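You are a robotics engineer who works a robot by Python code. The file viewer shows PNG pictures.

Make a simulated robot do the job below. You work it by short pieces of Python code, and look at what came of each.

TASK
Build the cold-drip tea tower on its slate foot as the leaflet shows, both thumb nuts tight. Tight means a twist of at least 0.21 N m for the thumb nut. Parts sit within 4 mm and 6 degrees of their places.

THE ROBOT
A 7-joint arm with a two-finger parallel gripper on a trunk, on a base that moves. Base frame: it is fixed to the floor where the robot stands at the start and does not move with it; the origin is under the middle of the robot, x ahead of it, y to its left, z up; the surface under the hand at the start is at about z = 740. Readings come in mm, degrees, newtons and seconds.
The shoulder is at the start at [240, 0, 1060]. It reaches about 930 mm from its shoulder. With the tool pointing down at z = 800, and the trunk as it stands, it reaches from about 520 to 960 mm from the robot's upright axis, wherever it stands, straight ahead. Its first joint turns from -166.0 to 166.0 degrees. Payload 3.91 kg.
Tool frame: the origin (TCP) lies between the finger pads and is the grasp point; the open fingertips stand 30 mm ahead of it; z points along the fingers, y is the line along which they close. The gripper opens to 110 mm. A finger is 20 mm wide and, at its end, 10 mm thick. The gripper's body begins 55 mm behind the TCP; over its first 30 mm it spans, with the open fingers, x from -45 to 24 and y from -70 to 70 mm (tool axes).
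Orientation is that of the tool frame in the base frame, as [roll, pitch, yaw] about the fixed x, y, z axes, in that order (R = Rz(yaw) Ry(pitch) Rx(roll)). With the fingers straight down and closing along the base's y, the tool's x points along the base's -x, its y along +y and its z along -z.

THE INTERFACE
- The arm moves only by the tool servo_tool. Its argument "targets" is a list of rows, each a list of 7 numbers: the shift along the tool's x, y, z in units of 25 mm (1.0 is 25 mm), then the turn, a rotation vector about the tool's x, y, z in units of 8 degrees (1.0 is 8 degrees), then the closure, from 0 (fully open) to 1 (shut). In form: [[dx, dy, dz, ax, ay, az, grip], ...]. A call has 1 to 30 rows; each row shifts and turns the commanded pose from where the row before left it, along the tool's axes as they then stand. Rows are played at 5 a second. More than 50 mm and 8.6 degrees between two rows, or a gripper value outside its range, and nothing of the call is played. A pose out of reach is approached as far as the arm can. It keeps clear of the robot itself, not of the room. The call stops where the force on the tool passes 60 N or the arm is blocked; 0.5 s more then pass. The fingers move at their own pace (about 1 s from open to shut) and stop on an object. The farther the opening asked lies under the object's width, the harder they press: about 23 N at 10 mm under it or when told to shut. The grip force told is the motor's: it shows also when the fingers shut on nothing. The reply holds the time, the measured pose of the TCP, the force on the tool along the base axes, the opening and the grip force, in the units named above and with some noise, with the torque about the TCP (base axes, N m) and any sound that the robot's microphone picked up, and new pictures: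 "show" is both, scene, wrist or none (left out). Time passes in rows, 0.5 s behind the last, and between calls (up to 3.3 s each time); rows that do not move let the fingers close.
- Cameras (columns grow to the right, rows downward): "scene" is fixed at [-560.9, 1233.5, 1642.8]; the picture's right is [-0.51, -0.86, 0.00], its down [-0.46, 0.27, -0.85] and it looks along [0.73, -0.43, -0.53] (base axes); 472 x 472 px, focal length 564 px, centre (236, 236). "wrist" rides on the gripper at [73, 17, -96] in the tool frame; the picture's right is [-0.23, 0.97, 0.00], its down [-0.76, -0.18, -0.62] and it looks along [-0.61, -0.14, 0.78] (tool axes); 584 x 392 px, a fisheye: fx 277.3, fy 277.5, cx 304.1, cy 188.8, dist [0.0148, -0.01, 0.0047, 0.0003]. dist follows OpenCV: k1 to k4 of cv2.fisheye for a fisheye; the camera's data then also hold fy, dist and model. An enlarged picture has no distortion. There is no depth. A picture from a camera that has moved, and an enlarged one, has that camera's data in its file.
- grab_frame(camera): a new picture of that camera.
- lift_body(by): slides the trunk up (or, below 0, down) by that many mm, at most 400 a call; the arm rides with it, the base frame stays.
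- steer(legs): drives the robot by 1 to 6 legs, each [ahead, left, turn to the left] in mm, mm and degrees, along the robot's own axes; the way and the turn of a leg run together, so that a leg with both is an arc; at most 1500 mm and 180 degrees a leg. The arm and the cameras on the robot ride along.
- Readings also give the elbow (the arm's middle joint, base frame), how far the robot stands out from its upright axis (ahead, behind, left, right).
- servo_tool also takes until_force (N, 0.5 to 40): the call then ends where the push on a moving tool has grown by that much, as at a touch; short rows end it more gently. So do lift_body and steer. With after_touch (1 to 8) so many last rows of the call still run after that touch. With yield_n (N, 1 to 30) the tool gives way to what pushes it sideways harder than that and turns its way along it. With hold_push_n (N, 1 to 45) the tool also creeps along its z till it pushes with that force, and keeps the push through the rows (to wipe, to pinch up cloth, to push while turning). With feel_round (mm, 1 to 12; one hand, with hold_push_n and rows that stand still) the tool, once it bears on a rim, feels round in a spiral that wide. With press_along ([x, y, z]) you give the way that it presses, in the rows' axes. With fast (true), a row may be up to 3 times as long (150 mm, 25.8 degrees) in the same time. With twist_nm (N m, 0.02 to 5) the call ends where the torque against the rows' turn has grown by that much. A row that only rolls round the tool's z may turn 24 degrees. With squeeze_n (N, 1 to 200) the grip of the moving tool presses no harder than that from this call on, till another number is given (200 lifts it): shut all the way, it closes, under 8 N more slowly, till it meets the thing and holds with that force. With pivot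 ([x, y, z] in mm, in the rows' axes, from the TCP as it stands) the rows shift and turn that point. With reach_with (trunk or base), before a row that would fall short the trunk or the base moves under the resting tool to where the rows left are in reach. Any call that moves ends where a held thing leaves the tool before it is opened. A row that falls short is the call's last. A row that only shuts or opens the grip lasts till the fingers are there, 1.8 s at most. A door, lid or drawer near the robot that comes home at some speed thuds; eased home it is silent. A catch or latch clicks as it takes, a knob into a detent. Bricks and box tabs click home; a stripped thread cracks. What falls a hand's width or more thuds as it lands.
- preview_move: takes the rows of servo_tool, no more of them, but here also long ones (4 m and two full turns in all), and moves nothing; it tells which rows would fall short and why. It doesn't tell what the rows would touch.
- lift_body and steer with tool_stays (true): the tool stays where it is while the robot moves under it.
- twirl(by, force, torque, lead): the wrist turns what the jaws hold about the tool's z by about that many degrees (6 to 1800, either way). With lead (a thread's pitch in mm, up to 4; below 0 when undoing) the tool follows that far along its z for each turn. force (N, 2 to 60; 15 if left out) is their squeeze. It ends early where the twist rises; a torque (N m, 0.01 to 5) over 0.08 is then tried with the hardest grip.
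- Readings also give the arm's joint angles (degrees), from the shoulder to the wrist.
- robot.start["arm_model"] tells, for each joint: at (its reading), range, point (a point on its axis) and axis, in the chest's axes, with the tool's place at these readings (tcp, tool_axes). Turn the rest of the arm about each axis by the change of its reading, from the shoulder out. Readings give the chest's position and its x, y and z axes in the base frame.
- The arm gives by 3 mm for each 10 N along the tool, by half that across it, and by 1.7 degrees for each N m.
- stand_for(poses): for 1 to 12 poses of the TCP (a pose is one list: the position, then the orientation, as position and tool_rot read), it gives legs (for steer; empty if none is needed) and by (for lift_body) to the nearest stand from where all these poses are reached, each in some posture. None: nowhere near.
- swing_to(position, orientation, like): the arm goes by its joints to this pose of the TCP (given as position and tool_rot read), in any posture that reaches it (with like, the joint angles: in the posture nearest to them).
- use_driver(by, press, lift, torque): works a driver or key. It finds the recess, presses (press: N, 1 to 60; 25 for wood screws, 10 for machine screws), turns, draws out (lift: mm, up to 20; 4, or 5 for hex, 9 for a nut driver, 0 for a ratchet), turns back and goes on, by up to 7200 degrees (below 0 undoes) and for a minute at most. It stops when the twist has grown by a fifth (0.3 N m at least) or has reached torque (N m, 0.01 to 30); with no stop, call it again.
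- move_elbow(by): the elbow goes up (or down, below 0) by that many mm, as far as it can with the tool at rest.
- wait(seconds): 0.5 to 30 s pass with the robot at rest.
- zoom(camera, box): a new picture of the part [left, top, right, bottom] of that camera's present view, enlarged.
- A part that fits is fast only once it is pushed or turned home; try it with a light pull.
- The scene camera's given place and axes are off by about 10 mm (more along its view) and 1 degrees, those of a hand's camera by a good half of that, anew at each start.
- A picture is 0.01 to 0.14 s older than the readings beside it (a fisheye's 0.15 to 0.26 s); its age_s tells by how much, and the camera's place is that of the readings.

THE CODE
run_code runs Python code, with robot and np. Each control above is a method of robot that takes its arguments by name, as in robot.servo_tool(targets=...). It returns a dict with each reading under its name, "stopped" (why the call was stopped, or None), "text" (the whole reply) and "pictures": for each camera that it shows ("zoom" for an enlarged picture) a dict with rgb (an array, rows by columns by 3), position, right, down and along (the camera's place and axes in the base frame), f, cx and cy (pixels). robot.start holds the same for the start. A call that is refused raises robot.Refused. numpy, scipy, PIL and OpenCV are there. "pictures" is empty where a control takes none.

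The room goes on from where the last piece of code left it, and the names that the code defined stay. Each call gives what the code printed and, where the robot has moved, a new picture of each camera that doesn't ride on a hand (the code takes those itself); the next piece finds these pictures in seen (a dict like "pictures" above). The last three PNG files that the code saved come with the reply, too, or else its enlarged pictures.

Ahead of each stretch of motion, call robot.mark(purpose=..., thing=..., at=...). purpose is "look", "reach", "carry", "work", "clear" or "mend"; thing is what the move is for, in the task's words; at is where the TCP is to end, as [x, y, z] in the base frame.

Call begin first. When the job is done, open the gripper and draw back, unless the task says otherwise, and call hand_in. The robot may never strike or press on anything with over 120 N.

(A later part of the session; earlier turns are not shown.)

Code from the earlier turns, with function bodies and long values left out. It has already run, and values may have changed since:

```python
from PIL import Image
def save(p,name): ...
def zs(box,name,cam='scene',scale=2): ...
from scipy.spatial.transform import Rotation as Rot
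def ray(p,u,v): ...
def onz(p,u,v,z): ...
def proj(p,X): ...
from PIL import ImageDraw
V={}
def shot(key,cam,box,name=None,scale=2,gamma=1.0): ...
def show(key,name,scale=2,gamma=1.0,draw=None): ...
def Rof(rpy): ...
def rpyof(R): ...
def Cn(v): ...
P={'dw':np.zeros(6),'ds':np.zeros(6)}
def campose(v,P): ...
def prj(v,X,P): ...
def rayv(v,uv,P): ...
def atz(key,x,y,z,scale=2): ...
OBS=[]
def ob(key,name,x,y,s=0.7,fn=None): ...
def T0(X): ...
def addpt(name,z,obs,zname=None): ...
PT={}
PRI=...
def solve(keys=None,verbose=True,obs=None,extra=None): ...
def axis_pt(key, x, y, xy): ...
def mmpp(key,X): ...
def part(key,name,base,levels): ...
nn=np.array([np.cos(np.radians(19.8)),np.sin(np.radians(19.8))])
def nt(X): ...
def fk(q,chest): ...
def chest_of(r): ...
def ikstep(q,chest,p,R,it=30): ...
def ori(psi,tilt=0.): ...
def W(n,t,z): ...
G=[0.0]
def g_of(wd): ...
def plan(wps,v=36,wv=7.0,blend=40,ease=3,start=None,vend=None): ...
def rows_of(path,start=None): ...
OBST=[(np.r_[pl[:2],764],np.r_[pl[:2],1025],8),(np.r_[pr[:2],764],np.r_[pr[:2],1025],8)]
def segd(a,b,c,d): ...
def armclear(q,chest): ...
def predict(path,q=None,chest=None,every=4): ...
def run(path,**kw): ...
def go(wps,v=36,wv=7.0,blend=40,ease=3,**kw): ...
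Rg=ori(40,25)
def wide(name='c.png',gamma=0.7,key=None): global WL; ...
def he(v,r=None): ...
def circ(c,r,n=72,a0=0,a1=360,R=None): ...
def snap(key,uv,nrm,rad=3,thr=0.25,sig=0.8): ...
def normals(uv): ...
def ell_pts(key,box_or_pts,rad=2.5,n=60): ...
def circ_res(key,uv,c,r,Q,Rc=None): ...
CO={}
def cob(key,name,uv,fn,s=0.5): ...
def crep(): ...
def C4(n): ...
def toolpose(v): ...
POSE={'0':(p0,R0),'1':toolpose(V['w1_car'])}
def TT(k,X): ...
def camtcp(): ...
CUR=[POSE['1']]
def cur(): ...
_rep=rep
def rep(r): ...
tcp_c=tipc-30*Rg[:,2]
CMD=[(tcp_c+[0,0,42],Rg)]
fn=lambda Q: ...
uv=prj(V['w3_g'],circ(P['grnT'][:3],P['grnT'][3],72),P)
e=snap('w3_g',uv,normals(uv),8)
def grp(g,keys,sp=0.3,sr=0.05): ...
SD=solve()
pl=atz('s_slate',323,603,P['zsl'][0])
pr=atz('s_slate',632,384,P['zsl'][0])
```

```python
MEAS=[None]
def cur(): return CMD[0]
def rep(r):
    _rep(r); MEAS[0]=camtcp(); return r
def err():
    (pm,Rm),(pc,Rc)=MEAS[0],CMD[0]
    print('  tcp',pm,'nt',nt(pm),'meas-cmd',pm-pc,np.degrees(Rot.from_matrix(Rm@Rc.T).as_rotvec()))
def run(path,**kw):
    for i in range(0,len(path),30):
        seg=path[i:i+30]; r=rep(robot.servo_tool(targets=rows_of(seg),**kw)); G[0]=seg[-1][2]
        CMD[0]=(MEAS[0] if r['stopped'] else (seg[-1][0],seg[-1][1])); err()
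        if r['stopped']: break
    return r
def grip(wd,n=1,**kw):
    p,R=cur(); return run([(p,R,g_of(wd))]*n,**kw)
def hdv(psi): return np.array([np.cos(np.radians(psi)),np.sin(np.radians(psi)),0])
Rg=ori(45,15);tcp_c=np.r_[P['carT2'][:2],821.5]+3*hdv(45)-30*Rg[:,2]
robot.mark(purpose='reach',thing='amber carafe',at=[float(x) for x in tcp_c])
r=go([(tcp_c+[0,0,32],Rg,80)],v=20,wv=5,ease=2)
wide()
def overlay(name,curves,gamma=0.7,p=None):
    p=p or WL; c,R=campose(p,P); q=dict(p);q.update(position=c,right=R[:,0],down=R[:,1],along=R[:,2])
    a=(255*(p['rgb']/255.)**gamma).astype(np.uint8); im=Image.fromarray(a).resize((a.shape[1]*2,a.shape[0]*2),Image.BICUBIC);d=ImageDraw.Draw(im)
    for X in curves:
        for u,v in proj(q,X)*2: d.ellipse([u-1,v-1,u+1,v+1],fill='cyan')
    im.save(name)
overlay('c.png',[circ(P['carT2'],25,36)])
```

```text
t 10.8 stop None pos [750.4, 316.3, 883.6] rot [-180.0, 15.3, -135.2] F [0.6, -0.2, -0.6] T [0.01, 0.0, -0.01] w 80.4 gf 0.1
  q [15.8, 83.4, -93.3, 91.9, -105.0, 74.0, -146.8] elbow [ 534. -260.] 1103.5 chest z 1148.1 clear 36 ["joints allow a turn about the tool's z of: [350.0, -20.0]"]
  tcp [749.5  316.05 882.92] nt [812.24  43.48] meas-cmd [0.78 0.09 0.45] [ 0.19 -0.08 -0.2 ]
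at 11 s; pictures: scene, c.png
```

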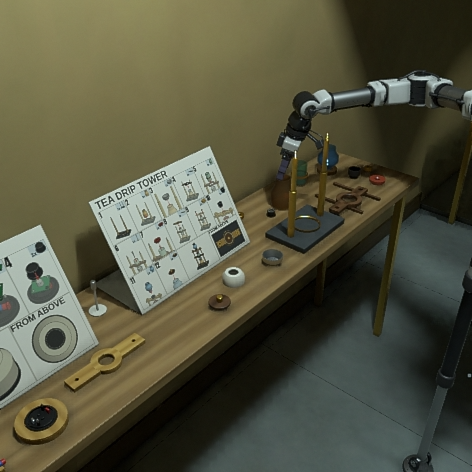

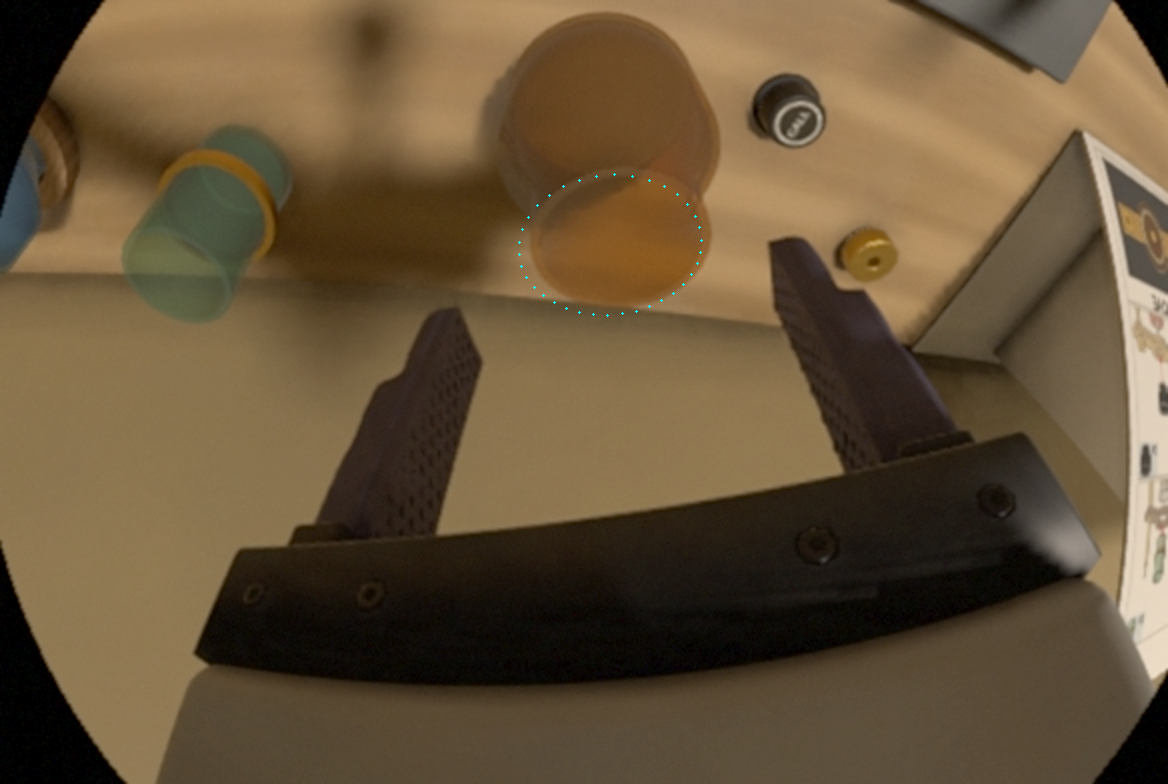

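```python
wide();print(WL['age_s'],toolpose(WL)[0],MEAS[0][0])
overlay('c.png',[circ(P['carT2'],25,36)])
shot('w4_car','wrist',[235,0,385,165]);show('w4_car','a.png',gamma=0.7,draw=[(prj(V['w4_car'],circ(P['carT2'],24.9),P)-.5,'cyan')])
print(toolpose(V['w4_car'])[0])
```

```text
0.2 [749.5  316.05 882.92] [749.5  316.05 882.92]
[749.5  316.05 882.92]
at 11 s; pictures: c.png, a.png
```

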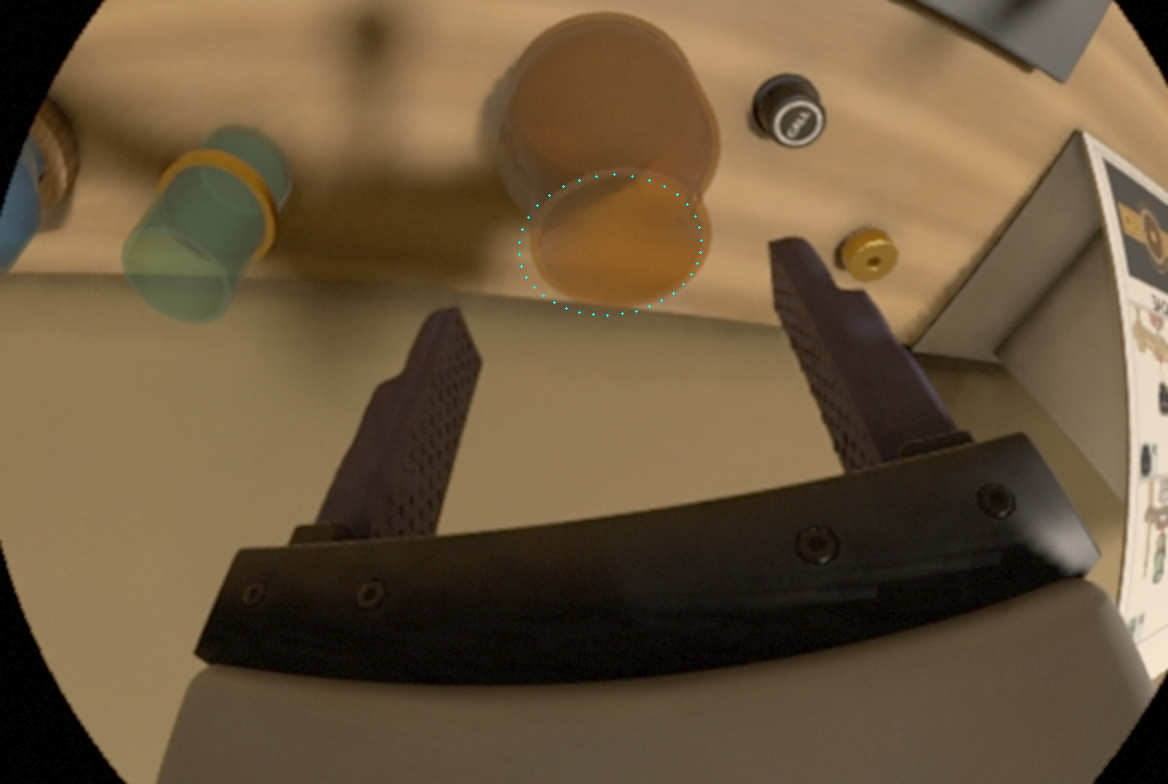

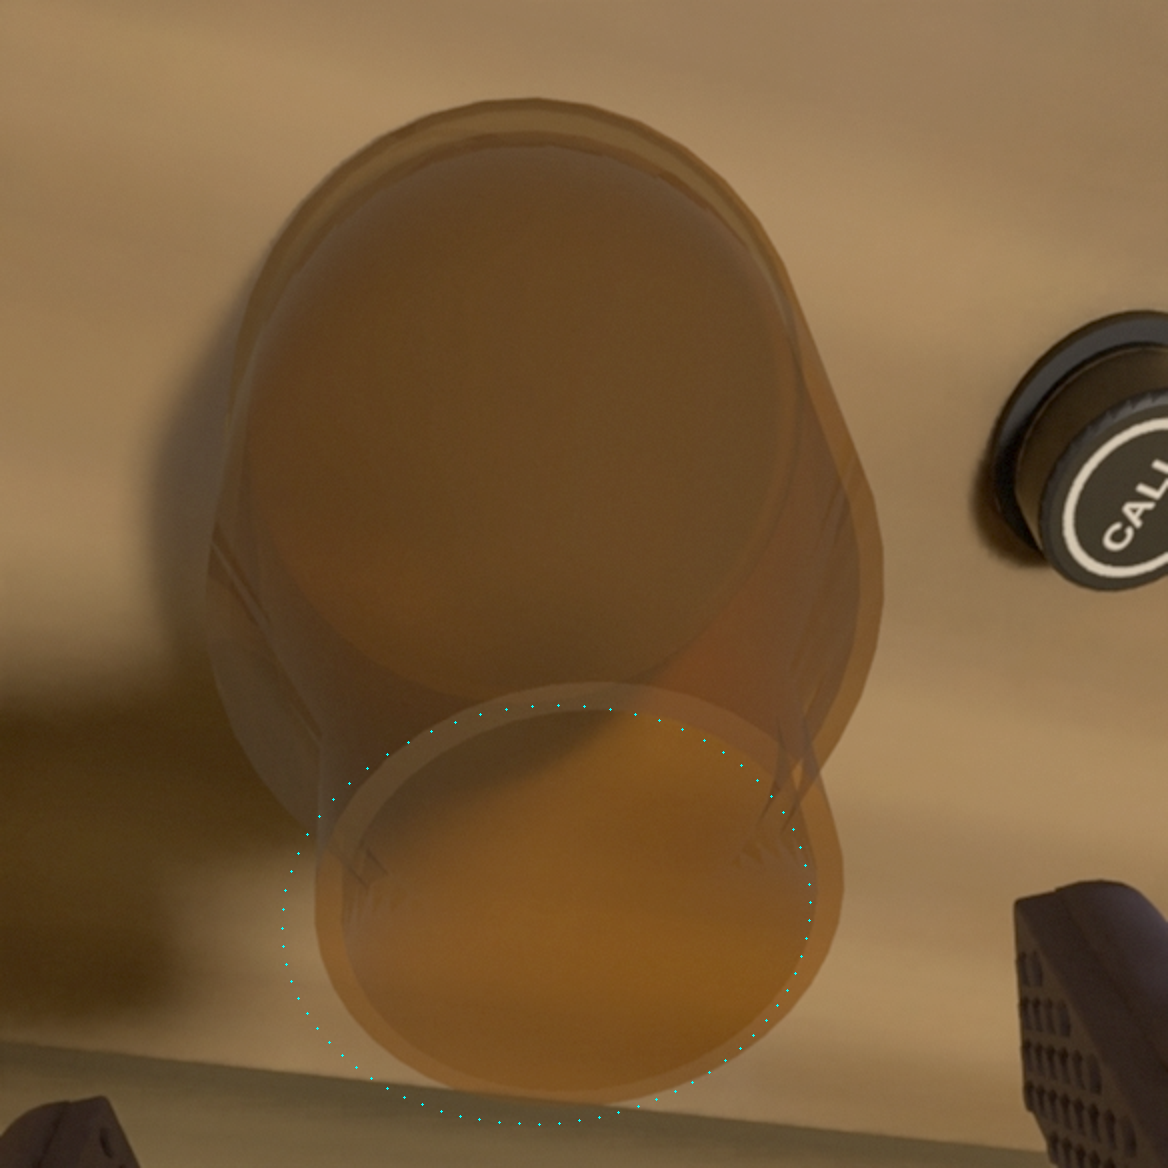

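```python
rep(robot.wait(seconds=0.5));err()
wide();overlay('c.png',[circ(P['carT2'],25,36)])
shot('w4_car','wrist',[235,0,385,165]);show('w4_car','a.png',gamma=0.7,draw=[(prj(V['w4_car'],circ(P['carT2'],24.9),P)-.5,'cyan')])
shot('w4_n','wrist',[365,0,575,190],'b.png',gamma=0.7)
shot('w4_g','wrist',[50,55,160,175])
```

```text
t 11.3 stop None pos [750.8, 316.0, 883.8] rot [-180.0, 15.3, -135.2] F [0.0, 0.3, -0.2] T [0.01, 0.02, 0.03] w 80.4 gf 0.2
  q [15.8, 83.4, -93.3, 91.9, -105.0, 74.0, -146.8] elbow [ 538. -262.] 1102.6 chest z 1148.1 clear 36 ['mean force: [-0.18, 0.17, 0.1]']
  tcp [749.85 315.65 883.09] nt [812.44  42.98] meas-cmd [ 1.13 -0.31  0.61] [ 0.22 -0.1  -0.24]
at 11 s; pictures: scene, c.png, a.png, b.png
```

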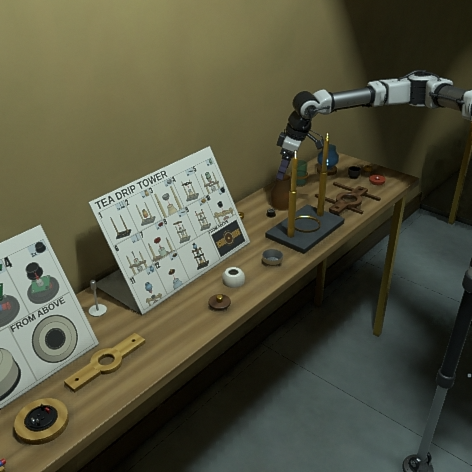

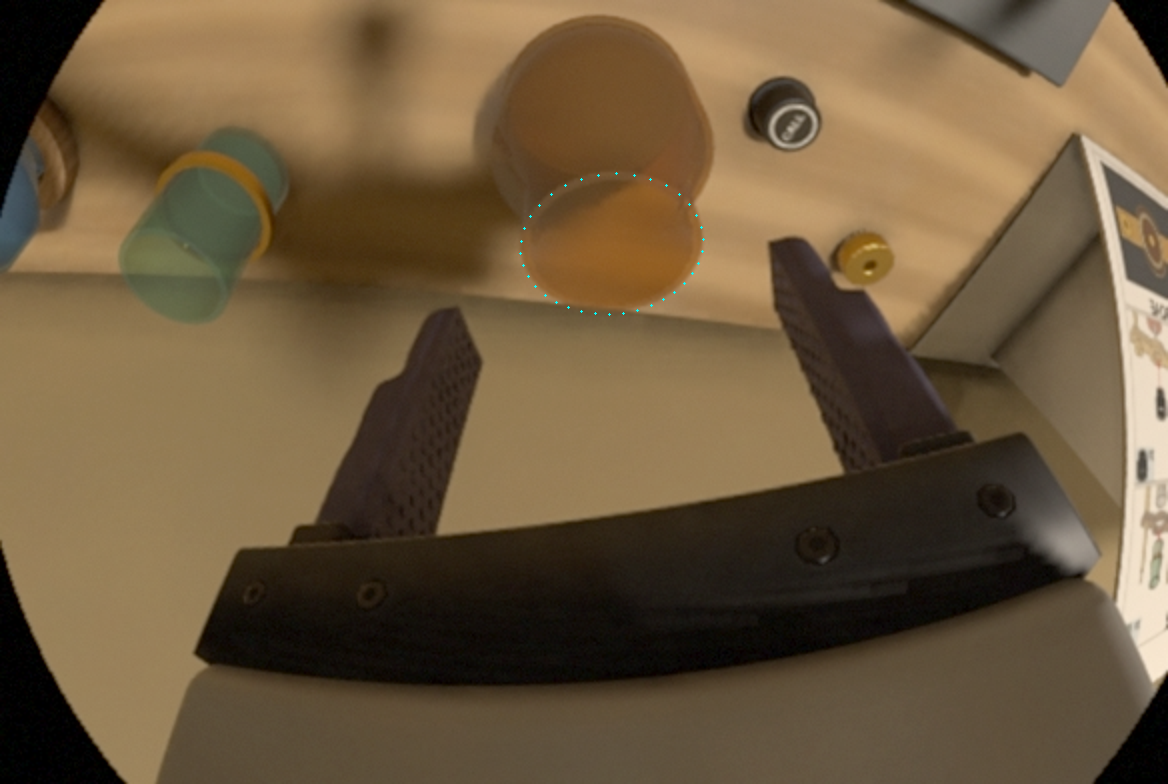

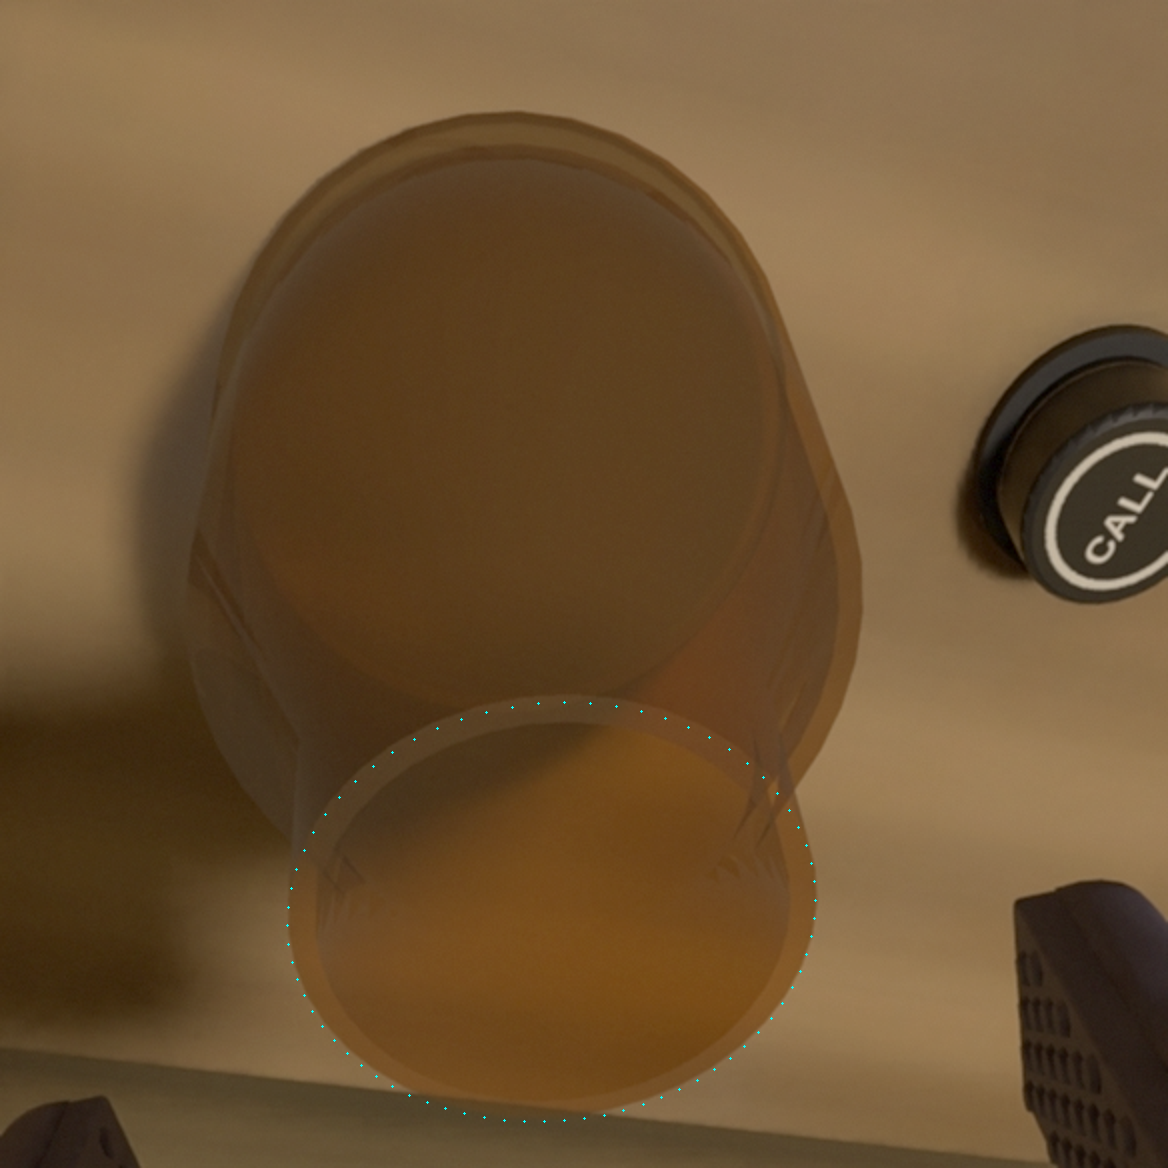

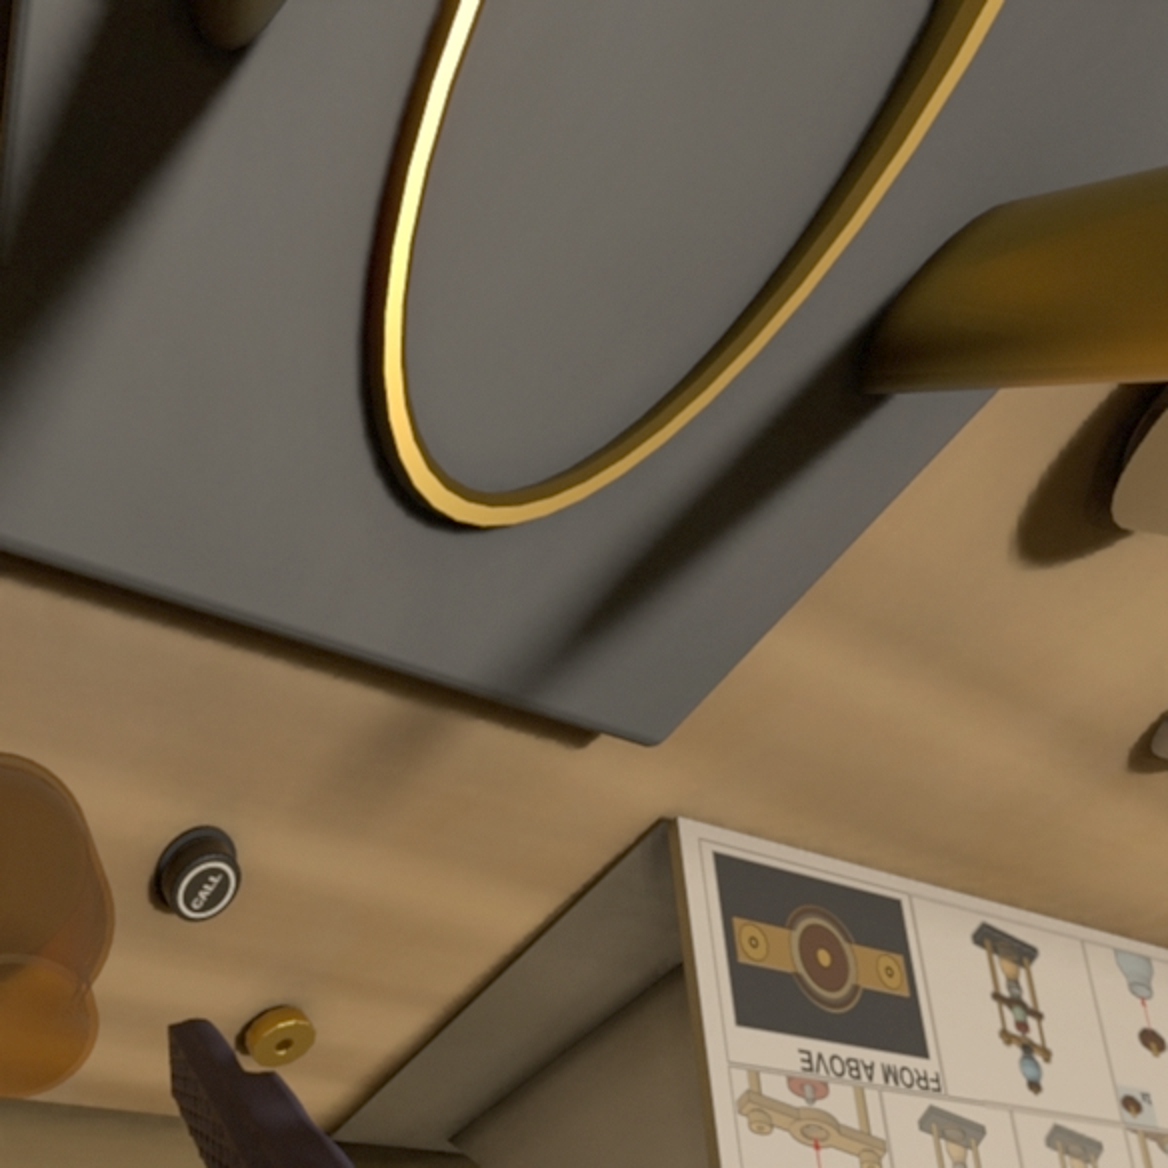

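```python
cob('w4_car','carT2',ell_pts('w4_car',[(291,920),(370,765),(570,694),(740,755),(816,900),(740,1052),(550,1113),(360,1050)]),lambda Q:(Q['carT2'],Q['carT'][3]))
uv=prj(V['w4_g'],circ(P['grnT'][:3],P['grnT'][3],72),P);show('w4_g','a.png',gamma=0.7,draw=[(uv-.5,'cyan')])
for n,xy in dict(call=(207,890),nut2=(284,1045),lfa=(714,851),lfb=(736,1025),lfd=(929,1058),lfe=(824,957)).items(): ob('w4_n',n,*xy,0.7,PT[n])
GS={}
def grp(g,keys,sp=0.3,sr=0.05):
    for k in keys: V[k]['grp']=g
    GS[g]=np.r_[[sp]*3,[sr]*3]; P.setdefault(g,np.zeros(6))
PRI[:]=PRI[:6]+[lambda Q:np.concatenate([Q[g]/s for g,s in GS.items()])]
grp('g1',[],3,0.5);grp('g3',[],2,0.3);grp('g4',['w4_car','w4_n','w4_g'],0.3,0.05)
OBS[:]=[o for o in OBS if o[0]!='s1_hand']
SD=solve()
for k in ['dw','ds','g1','g3','g4','zsl','carT2','grnT']: print(k,P[k],SD[k])
tcp_c=np.r_[P['carT2'][:2],P['carT2'][2]-17]+3*hdv(45)-30*Rg[:,2]
off=MEAS[0][0]-CMD[0][0]
r=go([(tcp_c-off,Rg,70)],v=6,ease=1,until_force=5)
wide()
```

```text
rms 0.5469446269708268
 big w0_fing r4 [-1.41 -2.19]
dw [-1.81  0.38  3.22  0.19 -0.22  0.16] [0.2  0.52 0.61 0.08 0.09 0.08]
ds [ -0.45   4.12 -13.58  -0.25  -0.95  -0.03] [3.54 2.11 3.29 0.06 0.12 0.07]
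g1 [ 0.2   0.52 -0.16 -0.17  0.44 -0.02] [0.59 0.55 0.58 0.11 0.13 0.06]
g3 [-0.75 -0.09  0.96 -0.22  0.09 -0.09] [0.46 0.4  0.47 0.1  0.11 0.08]
g4 [-0.01 -0.04  0.08 -0.03 -0.01  0.01] [0.28 0.29 0.27 0.05 0.05 0.04]
zsl [760.86] [1.03]
carT2 [750.74 318.22 839.58] [0.59 0.5  0.88]
grnT [848.09 183.38 817.9   25.44] [1.25 0.66 1.12 0.15]
t 13.7 stop None pos [747.5, 315.0, 851.0] rot [-179.8, 14.9, -135.2] F [0.8, 0.7, 0.1] T [-0.01, -0.02, -0.01] w 74.4 gf 0.1
  q [15.6, 81.3, -95.9, 91.1, -107.1, 71.8, -146.6] elbow [ 538. -258.] 1091.0 chest z 1148.1 clear 21 ["joints allow a turn about the tool's z of: [350.0, -20.0]"]
  tcp [746.66 314.73 851.01] nt [809.13  43.2 ] meas-cmd [ 0.43 -0.44  0.06] [ 0.05  0.13 -0.23]
at 14 s; pictures: scene, a.png, c.png
```

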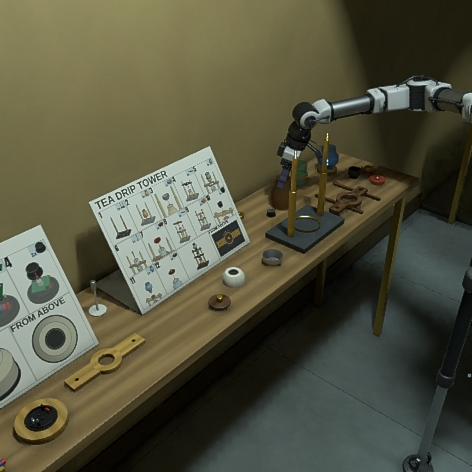

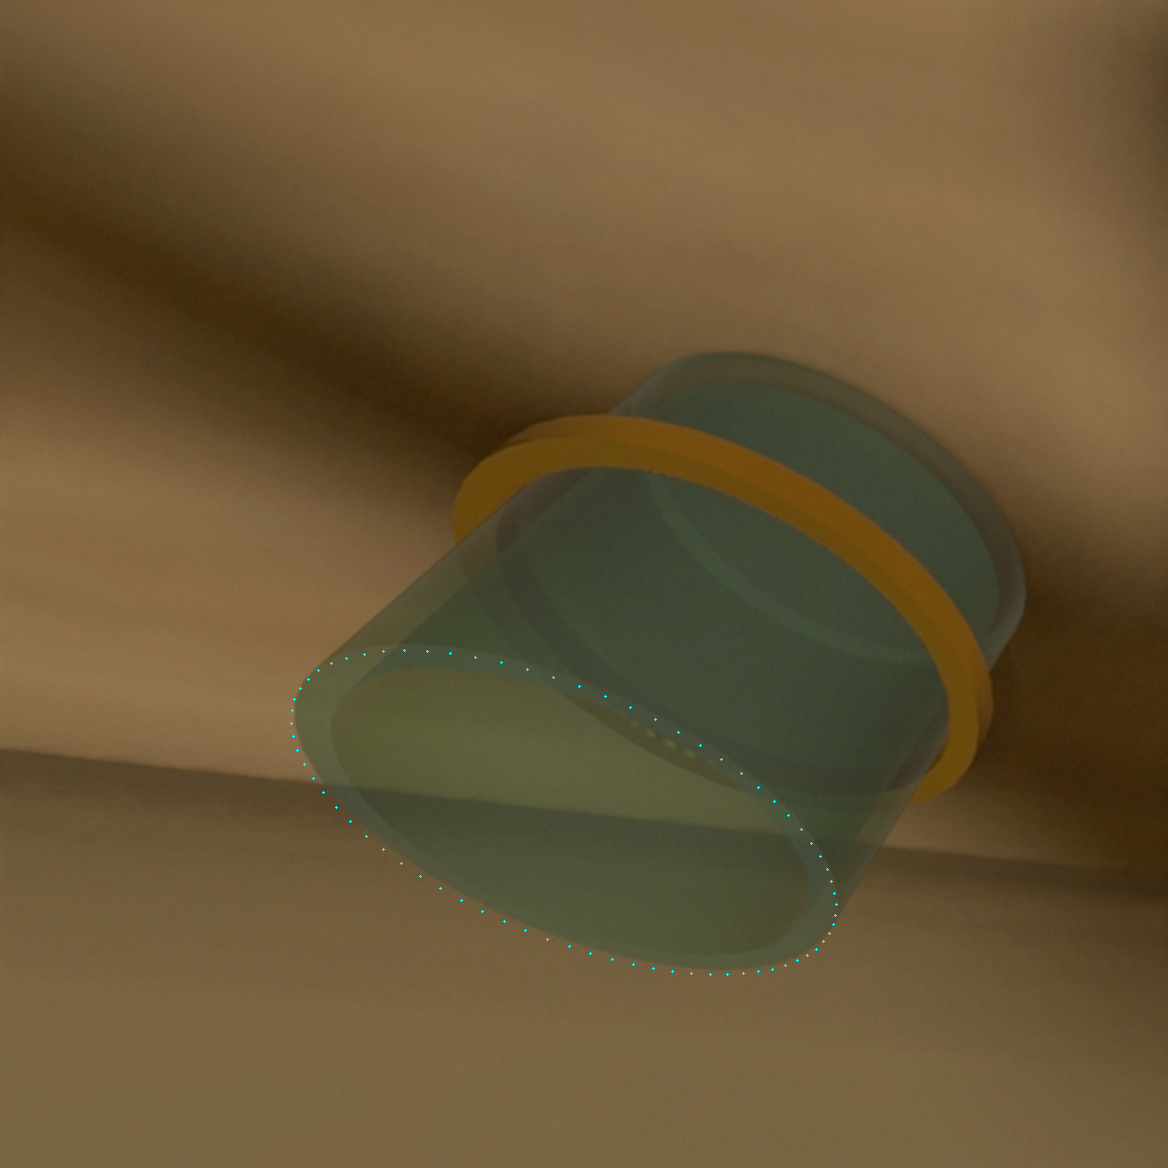

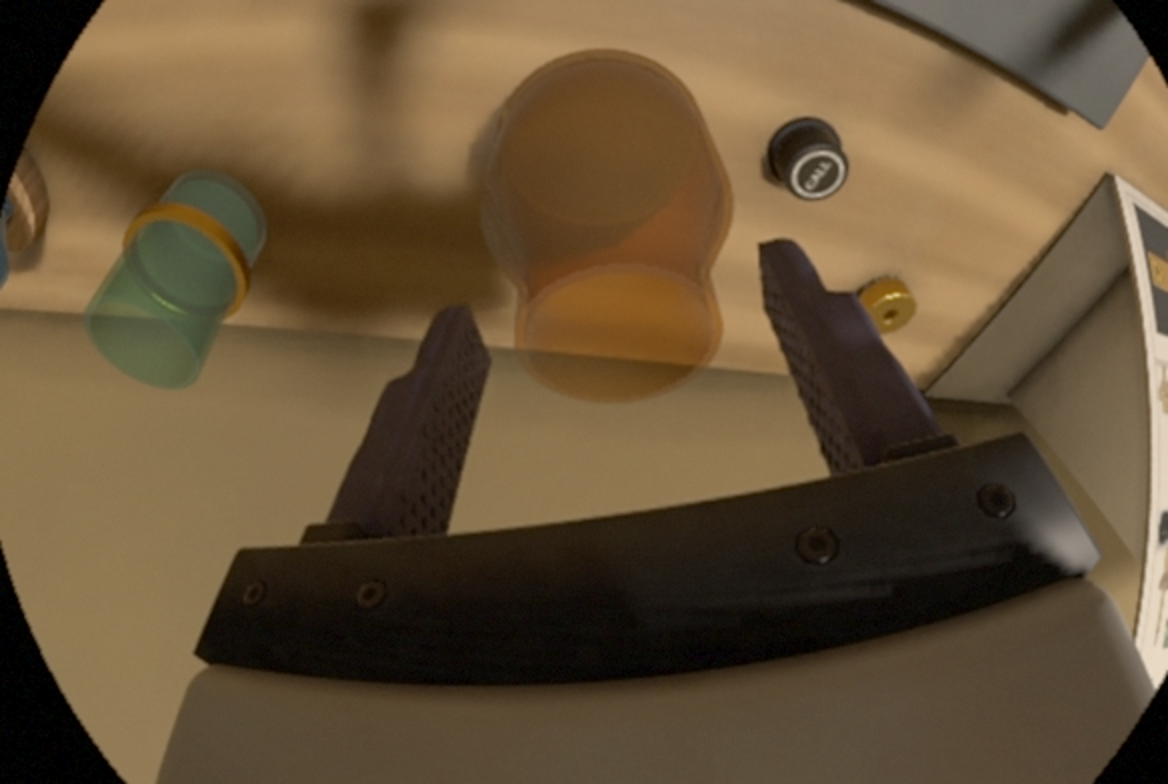

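```python
r=grip(30,2)
shot('w5_car','wrist',[215,10,405,215],'a.png',gamma=0.7)
shot('s5','scene',[245,135,325,215],'b.png',gamma=0.6)
shot('w5_n','wrist',[365,0,575,190],'c.png',gamma=0.7)
POSE['5']=MEAS[0]
```

```text
t 14.9 stop None pos [747.7, 315.0, 851.1] rot [-179.8, 15.0, -135.2] F [0.1, 0.3, 0.2] T [0.03, 0.02, -0.02] w 49.9 gf 22.4
  q [15.6, 81.4, -95.9, 91.1, -107.1, 71.8, -146.6] elbow [ 538. -258.] 1091.0 chest z 1148.1 clear 21 ['mean force: [-0.04, -0.06, 0.2]', "joints allow a turn about the tool's z of: [350.0, -20.0]"]
  tcp [746.92 314.68 851.13] nt [809.36  43.07] meas-cmd [ 0.69 -0.48  0.19] [ 0.02  0.09 -0.24]
at 15 s; pictures: scene, a.png, b.png, c.png
```

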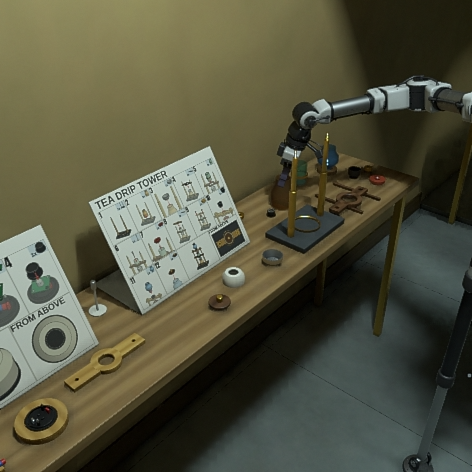

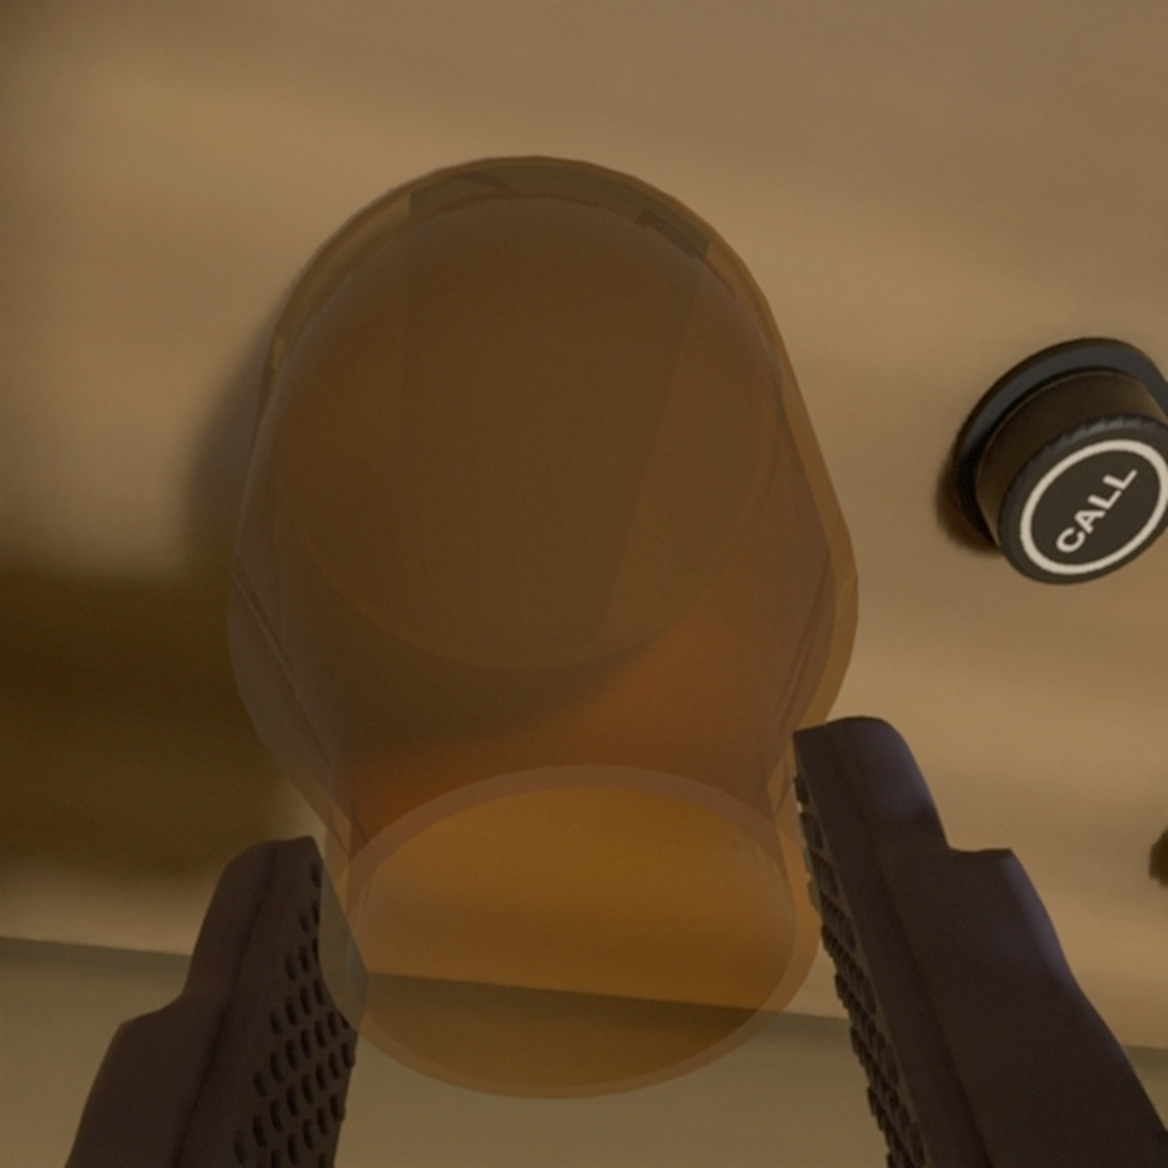

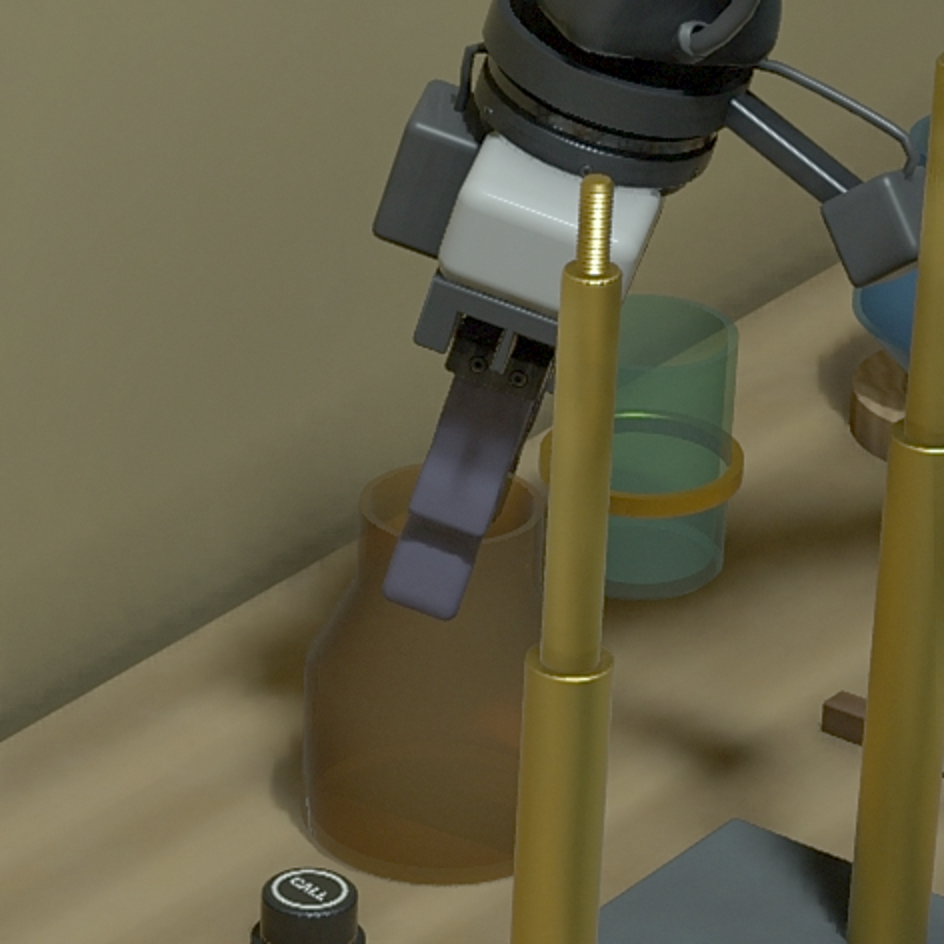

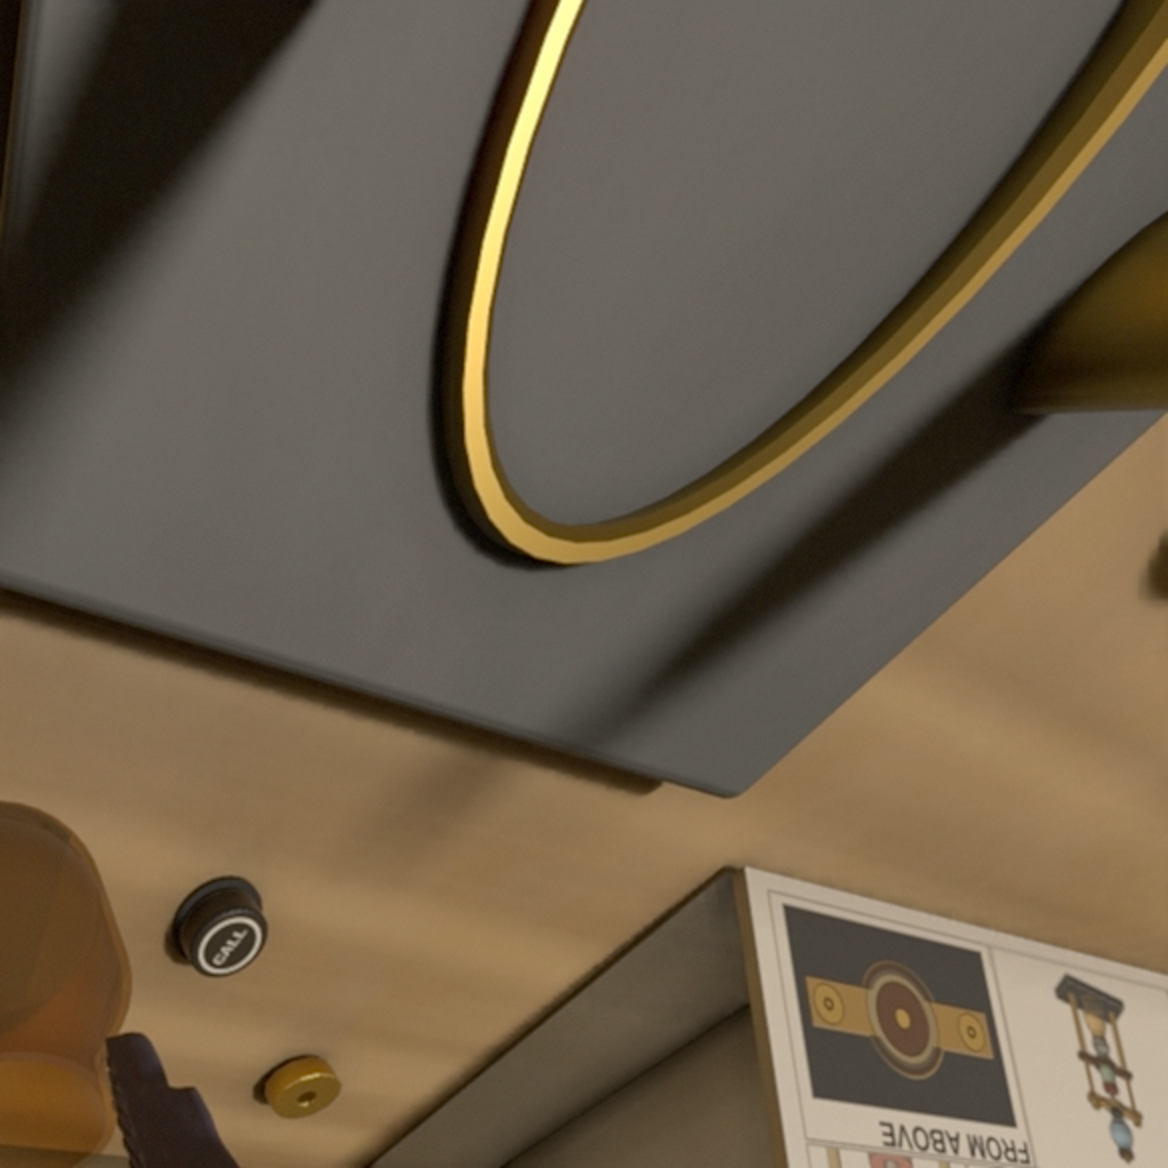

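```python
grp('g5',['w5_car','w5_n'])
for n,xy in dict(call=(229,946),nut2=(307,1098),lfa=(783,905),lfb=(814,1098),lfd=(1017,1128),lfe=(903,1018)).items(): ob('w5_n',n,*xy,0.7,PT[n])
P['carT3']=P['carT2'].copy()
cob('w5_car','carT3',ell_pts('w5_car',[(322,935),(400,815),(585,764),(740,805),(819,925),(750,1040),(565,1098),(400,1055)]),lambda Q:(Q['carT3'],Q['carT'][3]))
PRI.append(lambda Q:[(Q['carT3'][2]-Q['carT2'][2])/0.1,(Q['carT2'][2]-Q['carT'][2])/0.1,((Q['carT3']-POSE['5'][0])@POSE['5'][1])[1]/0.3,(Q['carT'][3]-25)/0.1])
def arc(key,pts,rad=2):
    """polyline of rough points (2x) -> snapped points"""
    from scipy.interpolate import splprep,splev
    pts=np.array(pts,float)/2;tck,_=splprep(pts.T,s=0,k=min(3,len(pts)-1));uv=np.array(splev(np.linspace(0,1,30),tck)).T
    return snap(key,uv,normals(uv),rad)
P['ring']=np.array([582,346,766,43.])
cob('w5_n','ring',arc('w5_n',[(560,2),(500,150),(468,300),(465,420),(495,520),(570,564),(680,532),(800,450),(950,320),(1100,155)]),C4('ring'))
cob('w4_n','ring',arc('w4_n',[(458,3),(415,140),(388,280),(386,400),(420,492),(490,527),(590,495),(720,395),(860,235),(1000,3)]),C4('ring'))
cob('w0_slate','ring',arc('w0_slate',[(600,566),(640,610),(643,690),(600,780),(520,846),(430,871),(360,845)]),C4('ring'))
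cob('s_slate','ring',arc('s_slate',[(375,413),(420,399),(480,394),(550,404),(605,430),(636,475)]),C4('ring'))
SD=solve();crep()
for k in ['dw','ds','g4','g5','zsl','carT3','grnT','ring']: print(k,P[k],SD[k])
pl=atz('s_slate',323,603,P['zsl'][0]);pr=atz('s_slate',632,384,P['zsl'][0]);print(pl,pr,(pl+pr)/2,np.mean([PT[k](P) for k in('slFL','slBL','slFR','slBR')],0))
show('w0_slate','a.png',gamma=.7,draw=[(prj(V['w0_slate'],circ(P['ring'][:3],P['ring'][3]),P)-.5,'cyan')])
show('s_slate','b.png',gamma=.7,draw=[(prj(V['s_slate'],circ(P['ring'][:3],P['ring'][3]),P)-.5,'cyan')])
```

```text
rms 0.5473956932767016
 big w0_fing r4 [-1.81 -2.67]
w1_car carT 57 med 0.02 rms 0.26
s_car carT 55 med 0.24 rms 0.95
w1_green grnT 58 med 0.07 rms 0.26
s_car grnT 46 med 0.49 rms 0.96
w3_car carT2 60 med -0.06 rms 0.29
s3 carT2 51 med 0.48 rms 1.21
w3_g grnT 59 med 0.02 rms 0.19
w4_car carT2 43 med -0.13 rms 0.39
w5_car carT3 56 med 0.11 rms 0.29
w5_n ring 18 med -0.00 rms 0.16
w4_n ring 24 med -0.12 rms 0.21
w0_slate ring 29 med 0.02 rms 0.30
s_slate ring 23 med -0.12 rms 0.74
dw [-2.05  0.41  2.97  0.27 -0.12  0.01] [0.16 0.51 0.6  0.06 0.07 0.07]
ds [  1.9    4.9  -17.14  -0.27  -1.04  -0.15] [2.93 1.95 2.29 0.06 0.1  0.05]
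g4 [-0.14 -0.05  0.09 -0.01  0.01  0.01] [0.23 0.23 0.23 0.04 0.04 0.04]
g5 [ 0.16  0.08 -0.04 -0.05 -0.06  0.02] [0.23 0.22 0.24 0.05 0.05 0.04]
zsl [760.39] [0.87]
carT3 [750.59 318.12 838.52] [0.48 0.43 0.76]
grnT [849.51 183.22 816.54  25.6 ] [1.02 0.6  0.95 0.13]
ring [579.28 348.51 768.02  44.29] [0.39 0.32 0.82 0.11]
[555.25 419.08 760.39] [608.77 272.36 760.39] [582.01 345.72 760.39] [579.09 348.14 760.39]
at 15 s; pictures: a.png, b.png
```

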